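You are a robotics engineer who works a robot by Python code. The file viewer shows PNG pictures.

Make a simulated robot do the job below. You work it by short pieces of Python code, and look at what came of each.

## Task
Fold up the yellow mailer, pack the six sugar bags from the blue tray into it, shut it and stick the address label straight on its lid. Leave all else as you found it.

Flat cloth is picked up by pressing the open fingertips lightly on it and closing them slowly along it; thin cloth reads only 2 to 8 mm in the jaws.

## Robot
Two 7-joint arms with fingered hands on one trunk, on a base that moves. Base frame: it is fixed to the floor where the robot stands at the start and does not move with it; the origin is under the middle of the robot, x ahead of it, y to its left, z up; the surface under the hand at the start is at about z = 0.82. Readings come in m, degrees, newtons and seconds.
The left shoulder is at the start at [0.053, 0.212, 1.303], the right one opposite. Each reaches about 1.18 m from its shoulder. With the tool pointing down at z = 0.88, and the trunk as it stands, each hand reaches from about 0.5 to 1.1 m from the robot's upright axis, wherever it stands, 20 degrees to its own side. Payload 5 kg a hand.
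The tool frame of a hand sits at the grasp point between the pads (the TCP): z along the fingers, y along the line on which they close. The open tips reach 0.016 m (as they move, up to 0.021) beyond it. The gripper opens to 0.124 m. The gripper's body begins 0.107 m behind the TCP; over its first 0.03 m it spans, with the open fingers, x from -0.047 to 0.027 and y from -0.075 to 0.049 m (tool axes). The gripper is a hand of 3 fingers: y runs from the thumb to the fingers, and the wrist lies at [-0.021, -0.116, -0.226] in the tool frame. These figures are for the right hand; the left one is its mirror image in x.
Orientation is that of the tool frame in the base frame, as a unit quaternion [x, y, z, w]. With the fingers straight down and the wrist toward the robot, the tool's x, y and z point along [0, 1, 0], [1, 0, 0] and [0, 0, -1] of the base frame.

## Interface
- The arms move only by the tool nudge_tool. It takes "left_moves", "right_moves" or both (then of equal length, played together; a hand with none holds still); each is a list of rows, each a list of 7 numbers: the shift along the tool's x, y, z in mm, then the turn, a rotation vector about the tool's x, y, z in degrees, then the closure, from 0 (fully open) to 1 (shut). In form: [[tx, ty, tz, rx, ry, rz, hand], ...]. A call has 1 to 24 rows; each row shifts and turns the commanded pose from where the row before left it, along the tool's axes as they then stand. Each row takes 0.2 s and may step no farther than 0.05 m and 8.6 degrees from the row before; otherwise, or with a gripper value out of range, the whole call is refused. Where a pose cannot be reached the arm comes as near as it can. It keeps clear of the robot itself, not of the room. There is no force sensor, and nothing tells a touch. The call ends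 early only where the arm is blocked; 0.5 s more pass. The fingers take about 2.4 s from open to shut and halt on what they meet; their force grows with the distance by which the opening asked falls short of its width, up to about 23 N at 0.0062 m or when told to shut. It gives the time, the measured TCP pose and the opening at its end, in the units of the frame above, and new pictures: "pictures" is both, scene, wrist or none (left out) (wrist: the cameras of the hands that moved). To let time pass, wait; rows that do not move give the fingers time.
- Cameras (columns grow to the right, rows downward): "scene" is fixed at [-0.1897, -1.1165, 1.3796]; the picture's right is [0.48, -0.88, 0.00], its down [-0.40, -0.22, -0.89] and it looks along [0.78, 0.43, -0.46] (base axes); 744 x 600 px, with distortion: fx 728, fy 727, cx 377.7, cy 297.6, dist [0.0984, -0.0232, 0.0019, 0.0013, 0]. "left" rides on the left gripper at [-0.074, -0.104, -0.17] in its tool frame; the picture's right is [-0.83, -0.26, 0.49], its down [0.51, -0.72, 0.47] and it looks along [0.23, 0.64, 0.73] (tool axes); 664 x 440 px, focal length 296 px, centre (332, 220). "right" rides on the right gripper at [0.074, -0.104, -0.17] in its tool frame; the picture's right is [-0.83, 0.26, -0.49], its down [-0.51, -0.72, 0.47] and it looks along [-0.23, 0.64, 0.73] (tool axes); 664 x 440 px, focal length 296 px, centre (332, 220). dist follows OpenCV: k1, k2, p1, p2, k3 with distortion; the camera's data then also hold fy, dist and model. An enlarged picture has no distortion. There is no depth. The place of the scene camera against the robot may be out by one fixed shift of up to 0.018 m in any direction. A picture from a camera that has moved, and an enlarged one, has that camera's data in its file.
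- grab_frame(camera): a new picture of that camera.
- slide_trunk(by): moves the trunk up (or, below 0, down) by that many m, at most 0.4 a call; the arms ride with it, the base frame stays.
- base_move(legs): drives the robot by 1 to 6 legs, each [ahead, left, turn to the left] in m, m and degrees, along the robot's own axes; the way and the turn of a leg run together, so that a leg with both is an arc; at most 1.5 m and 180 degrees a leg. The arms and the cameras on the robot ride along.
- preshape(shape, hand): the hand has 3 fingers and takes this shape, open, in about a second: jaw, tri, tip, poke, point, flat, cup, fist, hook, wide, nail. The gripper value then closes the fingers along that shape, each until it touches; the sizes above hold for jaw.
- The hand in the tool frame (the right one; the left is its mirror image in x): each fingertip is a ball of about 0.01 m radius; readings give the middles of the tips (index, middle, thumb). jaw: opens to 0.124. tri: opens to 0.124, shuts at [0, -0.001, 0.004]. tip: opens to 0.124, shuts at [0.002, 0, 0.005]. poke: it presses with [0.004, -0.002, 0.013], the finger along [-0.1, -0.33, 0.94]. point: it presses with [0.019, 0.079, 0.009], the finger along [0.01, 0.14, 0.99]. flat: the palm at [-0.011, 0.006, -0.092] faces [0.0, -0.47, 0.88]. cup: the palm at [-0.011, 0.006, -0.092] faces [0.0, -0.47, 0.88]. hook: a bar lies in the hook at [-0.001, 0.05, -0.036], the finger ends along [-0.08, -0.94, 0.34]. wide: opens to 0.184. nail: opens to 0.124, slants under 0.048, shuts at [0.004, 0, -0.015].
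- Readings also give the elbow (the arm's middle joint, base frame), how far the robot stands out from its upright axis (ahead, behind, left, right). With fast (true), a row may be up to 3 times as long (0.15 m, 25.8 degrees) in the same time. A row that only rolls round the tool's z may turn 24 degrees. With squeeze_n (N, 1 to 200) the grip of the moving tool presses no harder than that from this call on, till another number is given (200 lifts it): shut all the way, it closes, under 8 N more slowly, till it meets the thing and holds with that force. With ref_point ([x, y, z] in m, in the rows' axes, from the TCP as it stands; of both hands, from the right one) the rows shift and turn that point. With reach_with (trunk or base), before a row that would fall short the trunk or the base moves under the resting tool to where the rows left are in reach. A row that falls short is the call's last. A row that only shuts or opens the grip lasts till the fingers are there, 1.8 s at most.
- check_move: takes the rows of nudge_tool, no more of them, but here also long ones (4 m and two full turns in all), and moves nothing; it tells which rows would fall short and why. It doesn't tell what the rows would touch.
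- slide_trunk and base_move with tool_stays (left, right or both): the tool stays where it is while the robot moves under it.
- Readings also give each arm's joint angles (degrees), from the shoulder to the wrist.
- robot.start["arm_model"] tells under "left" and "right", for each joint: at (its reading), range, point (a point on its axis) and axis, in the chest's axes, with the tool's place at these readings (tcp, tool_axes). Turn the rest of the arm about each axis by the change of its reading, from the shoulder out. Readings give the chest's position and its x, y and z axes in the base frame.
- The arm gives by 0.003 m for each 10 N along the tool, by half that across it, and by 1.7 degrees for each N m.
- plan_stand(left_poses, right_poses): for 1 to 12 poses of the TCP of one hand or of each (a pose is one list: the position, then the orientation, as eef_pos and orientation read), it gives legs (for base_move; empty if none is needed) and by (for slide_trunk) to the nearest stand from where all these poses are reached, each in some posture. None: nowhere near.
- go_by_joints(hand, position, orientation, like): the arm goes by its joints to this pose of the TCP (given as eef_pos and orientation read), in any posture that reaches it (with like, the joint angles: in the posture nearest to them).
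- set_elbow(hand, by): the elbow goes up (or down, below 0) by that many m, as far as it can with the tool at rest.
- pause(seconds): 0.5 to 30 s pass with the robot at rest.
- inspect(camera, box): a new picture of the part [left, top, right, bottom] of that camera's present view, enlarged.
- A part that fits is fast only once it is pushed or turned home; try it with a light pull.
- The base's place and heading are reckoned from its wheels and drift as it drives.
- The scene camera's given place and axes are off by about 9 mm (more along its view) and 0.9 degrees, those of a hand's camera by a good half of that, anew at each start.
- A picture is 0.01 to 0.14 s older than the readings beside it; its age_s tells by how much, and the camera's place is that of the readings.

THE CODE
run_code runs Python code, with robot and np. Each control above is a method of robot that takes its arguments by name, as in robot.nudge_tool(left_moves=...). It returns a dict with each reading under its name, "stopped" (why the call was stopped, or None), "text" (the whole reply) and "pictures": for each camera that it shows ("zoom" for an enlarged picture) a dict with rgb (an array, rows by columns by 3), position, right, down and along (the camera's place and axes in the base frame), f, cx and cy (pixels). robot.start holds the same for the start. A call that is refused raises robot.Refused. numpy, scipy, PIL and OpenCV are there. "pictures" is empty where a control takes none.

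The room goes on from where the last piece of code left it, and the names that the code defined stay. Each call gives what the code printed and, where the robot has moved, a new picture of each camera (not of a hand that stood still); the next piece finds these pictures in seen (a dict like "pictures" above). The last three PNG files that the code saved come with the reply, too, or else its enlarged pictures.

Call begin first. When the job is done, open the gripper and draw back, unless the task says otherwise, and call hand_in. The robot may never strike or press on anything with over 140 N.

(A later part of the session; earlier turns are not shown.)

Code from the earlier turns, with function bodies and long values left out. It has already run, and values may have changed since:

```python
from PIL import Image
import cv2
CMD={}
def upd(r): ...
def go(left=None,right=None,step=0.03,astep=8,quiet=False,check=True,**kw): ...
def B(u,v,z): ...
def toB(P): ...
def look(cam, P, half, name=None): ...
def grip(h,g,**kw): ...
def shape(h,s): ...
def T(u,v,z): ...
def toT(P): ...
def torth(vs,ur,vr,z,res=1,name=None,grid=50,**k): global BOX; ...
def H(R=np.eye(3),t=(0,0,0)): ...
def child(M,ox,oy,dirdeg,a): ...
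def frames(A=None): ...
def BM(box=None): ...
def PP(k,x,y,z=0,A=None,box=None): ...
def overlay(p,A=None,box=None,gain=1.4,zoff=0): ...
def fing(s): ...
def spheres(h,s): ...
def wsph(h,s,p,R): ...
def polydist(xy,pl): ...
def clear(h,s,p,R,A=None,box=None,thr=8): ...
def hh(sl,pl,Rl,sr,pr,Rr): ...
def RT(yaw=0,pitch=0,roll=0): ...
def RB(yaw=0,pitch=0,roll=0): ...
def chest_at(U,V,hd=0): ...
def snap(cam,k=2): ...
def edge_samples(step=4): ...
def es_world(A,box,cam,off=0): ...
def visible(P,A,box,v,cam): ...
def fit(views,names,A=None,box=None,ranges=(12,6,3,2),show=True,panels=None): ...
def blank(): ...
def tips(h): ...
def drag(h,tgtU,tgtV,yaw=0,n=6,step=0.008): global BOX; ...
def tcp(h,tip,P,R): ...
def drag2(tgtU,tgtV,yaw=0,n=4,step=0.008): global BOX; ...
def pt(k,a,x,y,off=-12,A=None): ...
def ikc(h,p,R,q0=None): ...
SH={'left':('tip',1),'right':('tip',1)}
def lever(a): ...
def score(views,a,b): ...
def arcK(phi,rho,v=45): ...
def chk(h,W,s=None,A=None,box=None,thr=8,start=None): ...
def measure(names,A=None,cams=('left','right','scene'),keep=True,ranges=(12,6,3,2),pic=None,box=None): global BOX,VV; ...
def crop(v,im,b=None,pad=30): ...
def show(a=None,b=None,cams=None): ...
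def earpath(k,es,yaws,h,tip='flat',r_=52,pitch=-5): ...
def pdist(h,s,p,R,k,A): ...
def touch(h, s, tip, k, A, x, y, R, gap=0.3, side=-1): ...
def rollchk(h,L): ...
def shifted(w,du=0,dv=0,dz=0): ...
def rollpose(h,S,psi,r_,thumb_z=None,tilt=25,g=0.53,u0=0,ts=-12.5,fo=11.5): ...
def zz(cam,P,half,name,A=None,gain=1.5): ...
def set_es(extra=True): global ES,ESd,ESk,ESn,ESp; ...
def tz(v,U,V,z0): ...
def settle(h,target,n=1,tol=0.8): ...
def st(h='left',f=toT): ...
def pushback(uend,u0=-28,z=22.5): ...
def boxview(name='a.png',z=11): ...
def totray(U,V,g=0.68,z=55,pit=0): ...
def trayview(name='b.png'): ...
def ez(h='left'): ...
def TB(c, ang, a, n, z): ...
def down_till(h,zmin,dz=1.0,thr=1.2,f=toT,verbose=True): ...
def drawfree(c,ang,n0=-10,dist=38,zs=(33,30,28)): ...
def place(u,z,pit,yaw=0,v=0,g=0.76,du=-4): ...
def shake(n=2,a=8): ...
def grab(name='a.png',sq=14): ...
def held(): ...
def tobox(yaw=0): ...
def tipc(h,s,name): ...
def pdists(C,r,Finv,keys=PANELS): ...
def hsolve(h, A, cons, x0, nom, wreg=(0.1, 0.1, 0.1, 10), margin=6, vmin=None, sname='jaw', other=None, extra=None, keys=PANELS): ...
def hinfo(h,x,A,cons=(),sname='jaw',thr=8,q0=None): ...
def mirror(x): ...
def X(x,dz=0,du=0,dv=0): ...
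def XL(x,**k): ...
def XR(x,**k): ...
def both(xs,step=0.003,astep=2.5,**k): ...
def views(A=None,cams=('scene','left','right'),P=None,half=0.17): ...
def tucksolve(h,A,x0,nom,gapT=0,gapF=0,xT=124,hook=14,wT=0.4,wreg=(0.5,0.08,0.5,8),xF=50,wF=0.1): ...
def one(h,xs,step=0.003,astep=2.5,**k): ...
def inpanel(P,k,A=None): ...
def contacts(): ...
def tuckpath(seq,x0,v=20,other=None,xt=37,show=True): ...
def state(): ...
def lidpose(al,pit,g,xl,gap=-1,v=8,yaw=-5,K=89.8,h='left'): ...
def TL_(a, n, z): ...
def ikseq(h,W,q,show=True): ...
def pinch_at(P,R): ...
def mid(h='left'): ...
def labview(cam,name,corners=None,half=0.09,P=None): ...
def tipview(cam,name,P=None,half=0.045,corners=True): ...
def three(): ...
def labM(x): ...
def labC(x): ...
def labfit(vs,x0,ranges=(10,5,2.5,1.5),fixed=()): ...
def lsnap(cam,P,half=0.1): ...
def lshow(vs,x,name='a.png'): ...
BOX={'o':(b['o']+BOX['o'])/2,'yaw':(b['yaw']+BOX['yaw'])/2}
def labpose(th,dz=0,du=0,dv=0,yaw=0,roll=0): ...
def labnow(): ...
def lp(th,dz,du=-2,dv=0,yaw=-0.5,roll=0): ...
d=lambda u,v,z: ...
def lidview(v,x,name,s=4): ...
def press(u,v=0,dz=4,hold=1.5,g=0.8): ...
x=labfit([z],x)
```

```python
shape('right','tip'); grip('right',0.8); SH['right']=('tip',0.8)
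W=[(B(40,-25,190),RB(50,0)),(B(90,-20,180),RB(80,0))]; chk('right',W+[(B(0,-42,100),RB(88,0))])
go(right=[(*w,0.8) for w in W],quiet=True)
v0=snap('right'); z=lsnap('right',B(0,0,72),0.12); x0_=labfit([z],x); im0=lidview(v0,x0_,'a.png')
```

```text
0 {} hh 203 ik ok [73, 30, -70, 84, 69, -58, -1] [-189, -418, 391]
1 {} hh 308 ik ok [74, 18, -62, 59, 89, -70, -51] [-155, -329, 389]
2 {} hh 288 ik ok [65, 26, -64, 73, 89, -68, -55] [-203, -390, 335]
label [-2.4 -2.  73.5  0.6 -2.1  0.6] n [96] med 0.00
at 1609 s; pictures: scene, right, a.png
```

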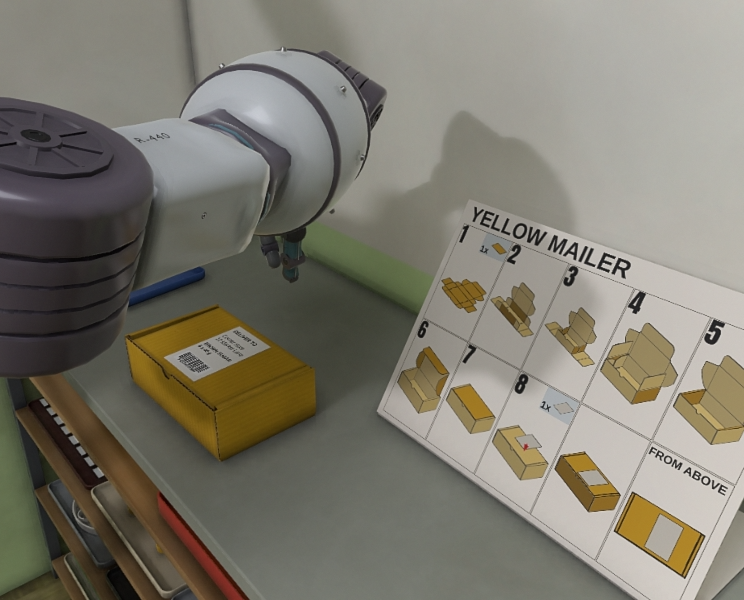

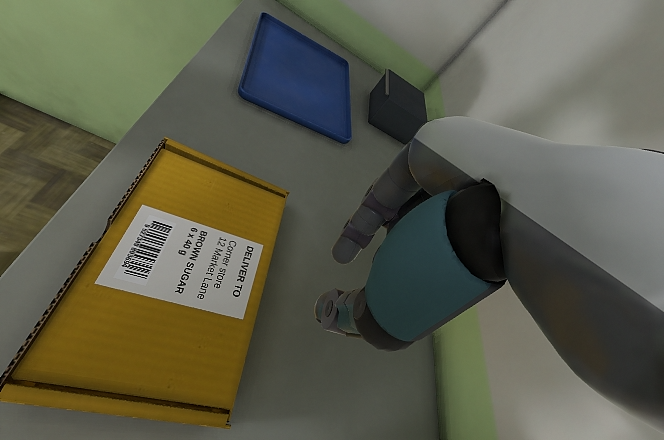

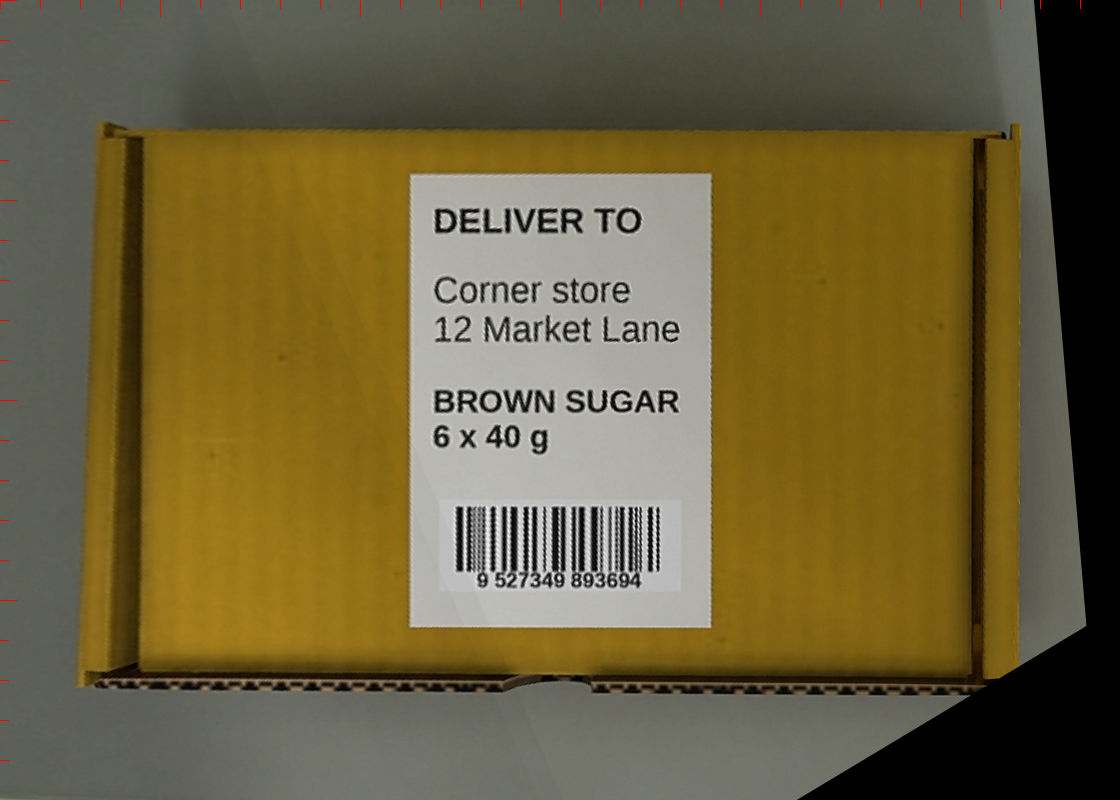

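```python
go(right=[(B(30,-5,130),RB(88,0),0.8)],quiet=True)
press(-2,-2,dz=5.5,hold=2.0)
go(right=[(B(-4,-41,98),RB(88,0),0.8)],step=0.02,quiet=True)
go(right=[(B(-4,-41,87),RB(88,0),0.8)],step=0.003,quiet=True); st('right',toB)
grip('right',0.86,squeeze_n=8); upd(robot.pause(seconds=0.7)); st('right',toB)
go(right=[(B(-4,-41,100),RB(88,0),0.86)],step=0.004,quiet=True)
go(right=[(B(30,-30,140),RB(85,0),0.8),(B(90,-20,180),RB(80,0),0.8)],quiet=True,squeeze_n=200)
v1=snap('right'); z=lsnap('right',B(0,0,72),0.12); x1_=labfit([z],x0_); im1=lidview(v1,x1_,'a.png')
g0=cv2.cvtColor(im0,cv2.COLOR_RGB2GRAY).astype(np.float32); g1=cv2.cvtColor(im1,cv2.COLOR_RGB2GRAY).astype(np.float32)
for nm,(r0,r1,c0,c1) in {'label':(150,650,390,730),'left lid edge':(100,720,60,260),'right lid edge':(100,560,880,1030)}.items():
    a,b=g0[r0:r1,c0:c1],g1[r0:r1,c0:c1]; print(nm,np.round(np.array(cv2.phaseCorrelate(a.copy(),b.copy(),cv2.createHanningWindow(a.shape[::-1],cv2.CV_32F))[0])/4,2),'mm')
```

```text
right [-1.5 -2.6 88.9] err [ 1.4 -3.3  4.1] w 25.1 [[-2.8, 18.6, 83.7], [11.4, -7.9, 144.7], [-2.6, -26.2, 86.4]]
right [ -1.9 -43.8  89.2] err [ 1.  -3.3  2.2] w 25.5 [[-4.0, -21.5, 84.1], [11.1, -49.4, 145.0], [-4.0, -66.7, 85.6]]
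right [ -1.6 -43.3  89.2] err [ 1.4 -3.   2.2] w 18.3 [[-2.2, -24.1, 84.5], [11.4, -47.9, 146.4], [-2.8, -62.1, 85.5]]
label [-1.5 -2.7 73.5  0.5 -2.1  0.5] n [96] med 0.01
label [-0.01  0.01] mm
left lid edge [0.13 0.03] mm
right lid edge [-0.11 -0.65] mm
at 1625 s; pictures: scene, a.png
```

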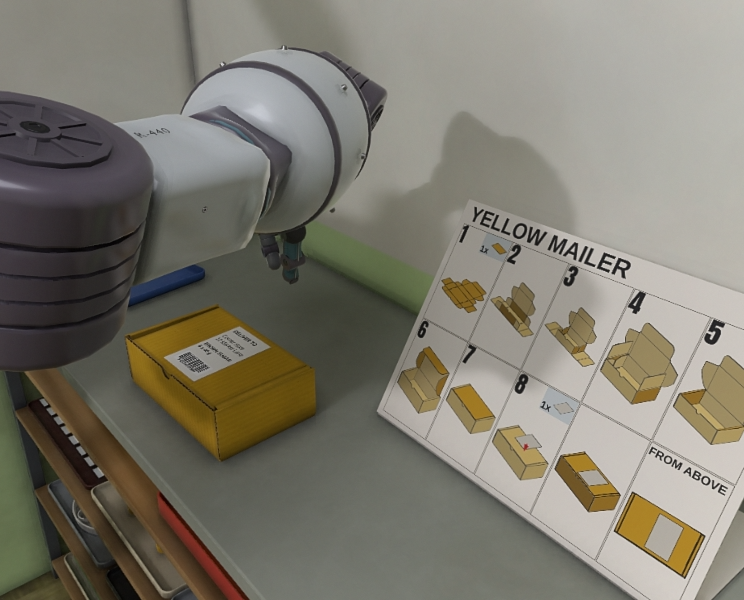

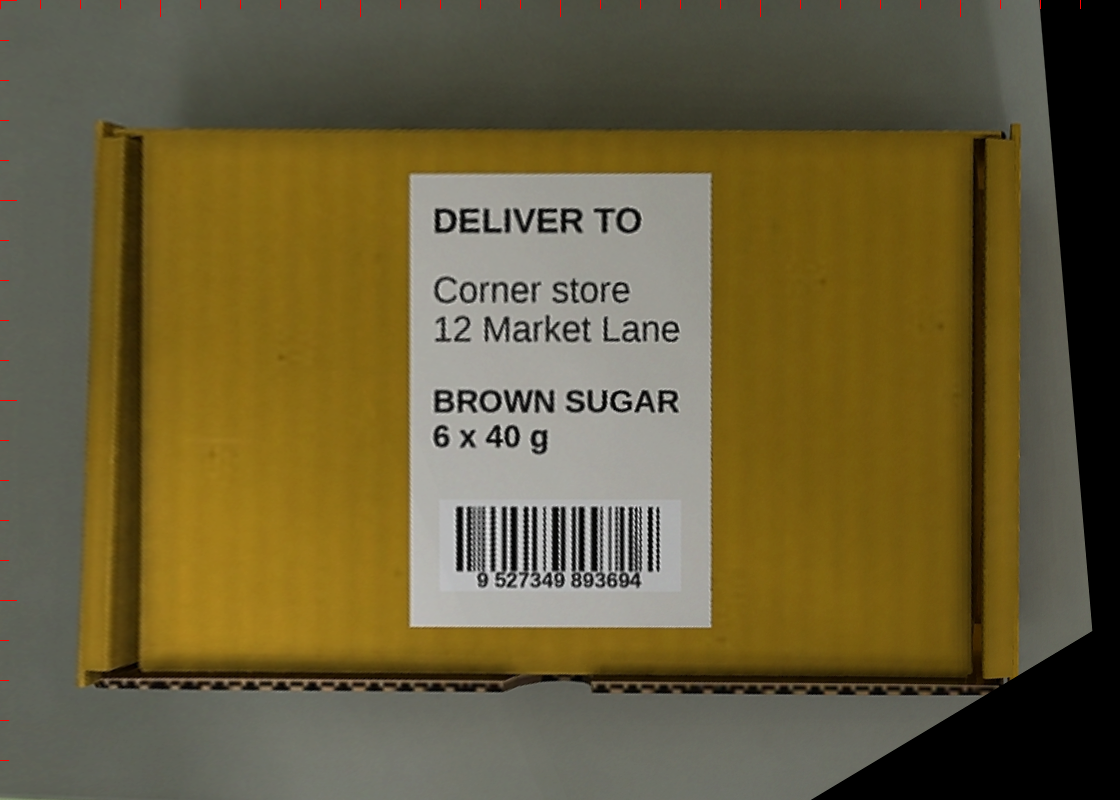

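```python
shape('right','jaw'); SH['right']='jaw0'
shape('left','jaw'); SH['left']='jaw0'
p,R=CMD['left']; Wl=[(p+d(-30,20,60),R)]; chk('left',Wl)
Wr=[(T(150,-40,260),RT(70,0)),(T(60,-130,340),RT(55,0))]; chk('right',Wr)
go(right=[(*w,0.0) for w in Wr],quiet=True); go(left=[(*Wl[0],0.0)],quiet=True)
za=look('scene',B(0,0,40),0.14)
upd(robot.pause(seconds=30))
zb=look('scene',B(0,0,40),0.14,'a.png')
print('max blurred diff',np.abs(cv2.GaussianBlur(za['rgb'].astype(np.float32)/za['rgb'].mean()-zb['rgb'].astype(np.float32)/zb['rgb'].mean(),(0,0),2)).max())
st('left'); st('right')
z=look('scene',T(260,480,20),0.24,'b.png')
Image.fromarray(robot.start['pictures']['scene']['rgb']).save('c.png')
```

```text
0 {} hh 304 ik XX0.5 [24, 51, -13, 141, 43, -97, -117] [-470, 580, 272]
0 {} hh 287 ik ok [82, 35, -74, 86, 92, -61, -25] [-191, -459, 454]
1 {} hh 292 ik ok [84, 52, -72, 108, 85, -63, -1] [-274, -568, 494]
max blurred diff 0.050034585021448696
left [-56.2 308.7 316.4] err [0.4 1.3 1. ] w 116.0 [[-71.4, 297.9, 252.0], [-68.0, 274.1, 253.6], [-35.6, 329.9, 382.3]]
right [  61.7 -133.4  338.9] err [ 0.3 -3.7 -1.1] w 116.8 [[95.1, -70.8, 335.0], [115.4, -84.0, 333.8], [21.2, -192.2, 336.5]]
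at 1666 s; pictures: scene, right, left, a.png, b.png, c.png
```

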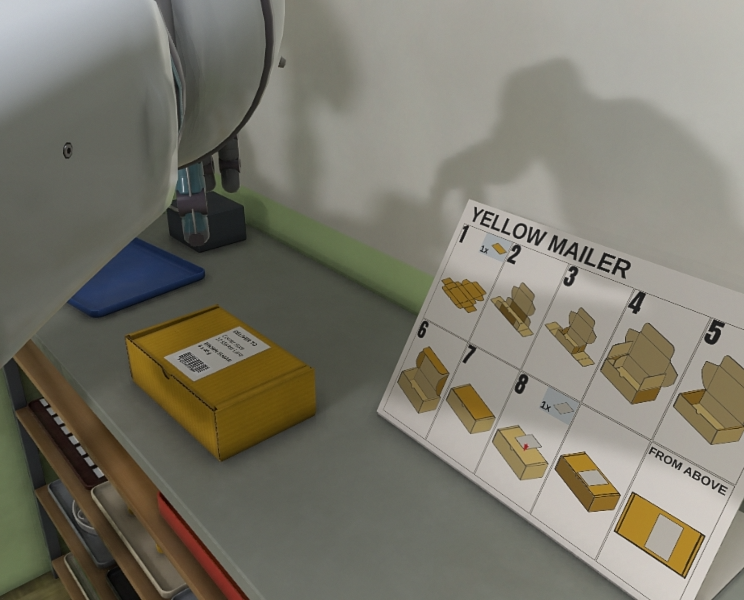

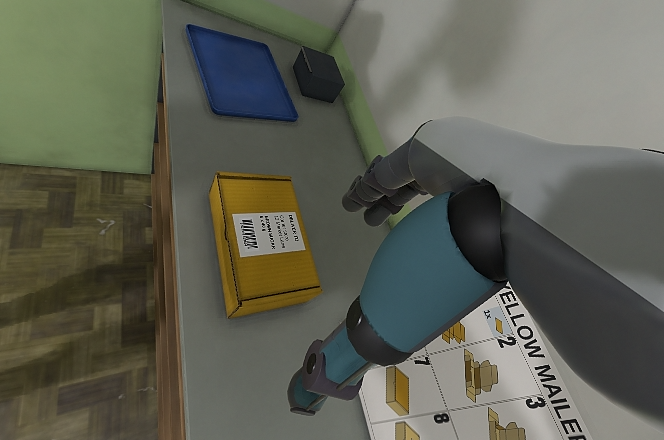

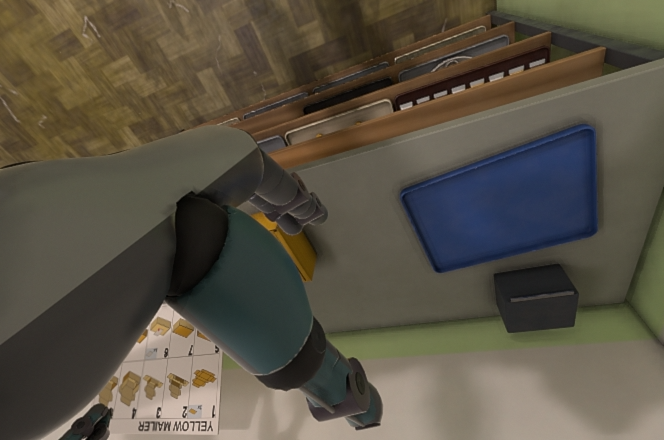

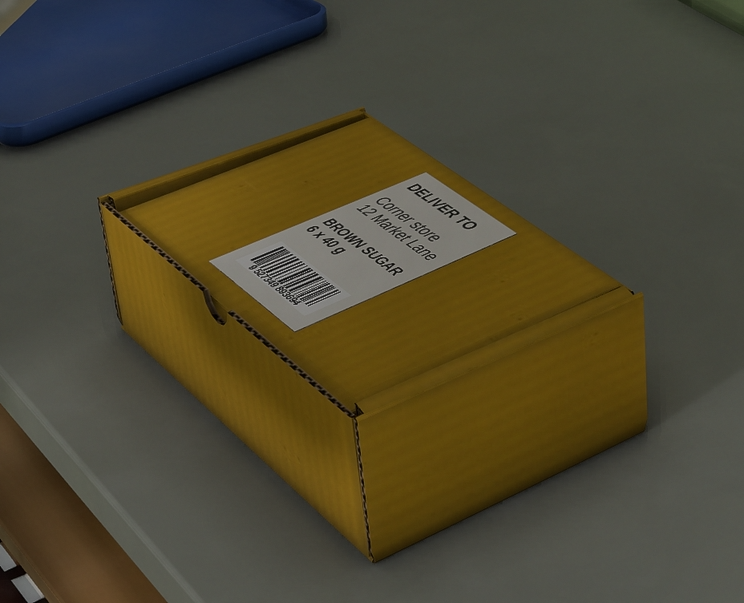

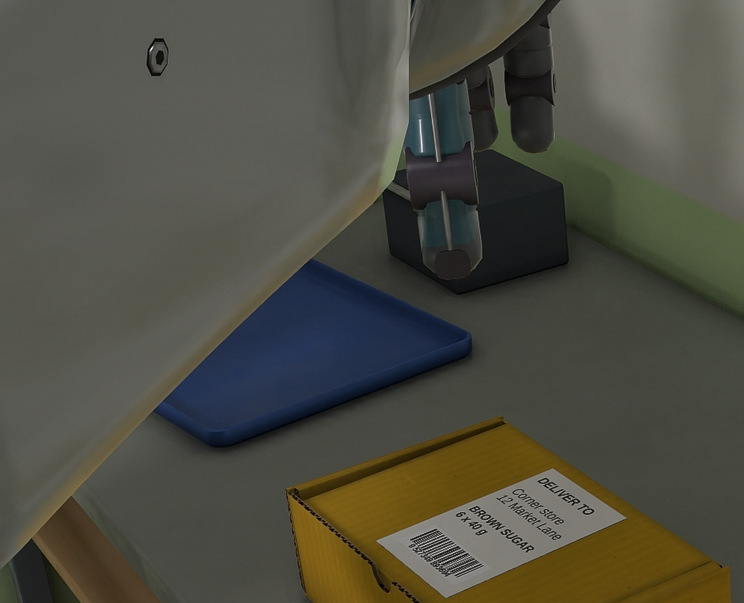

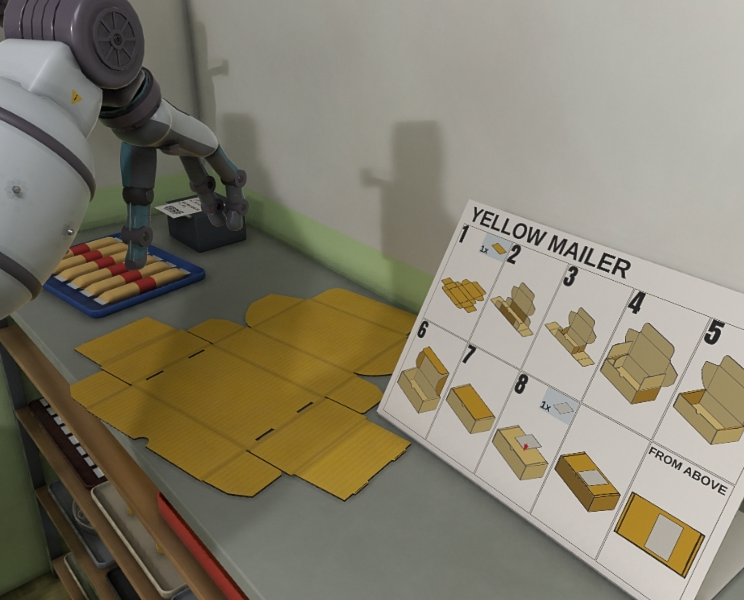

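Request:
hand_in()

```text
Handed in.
```

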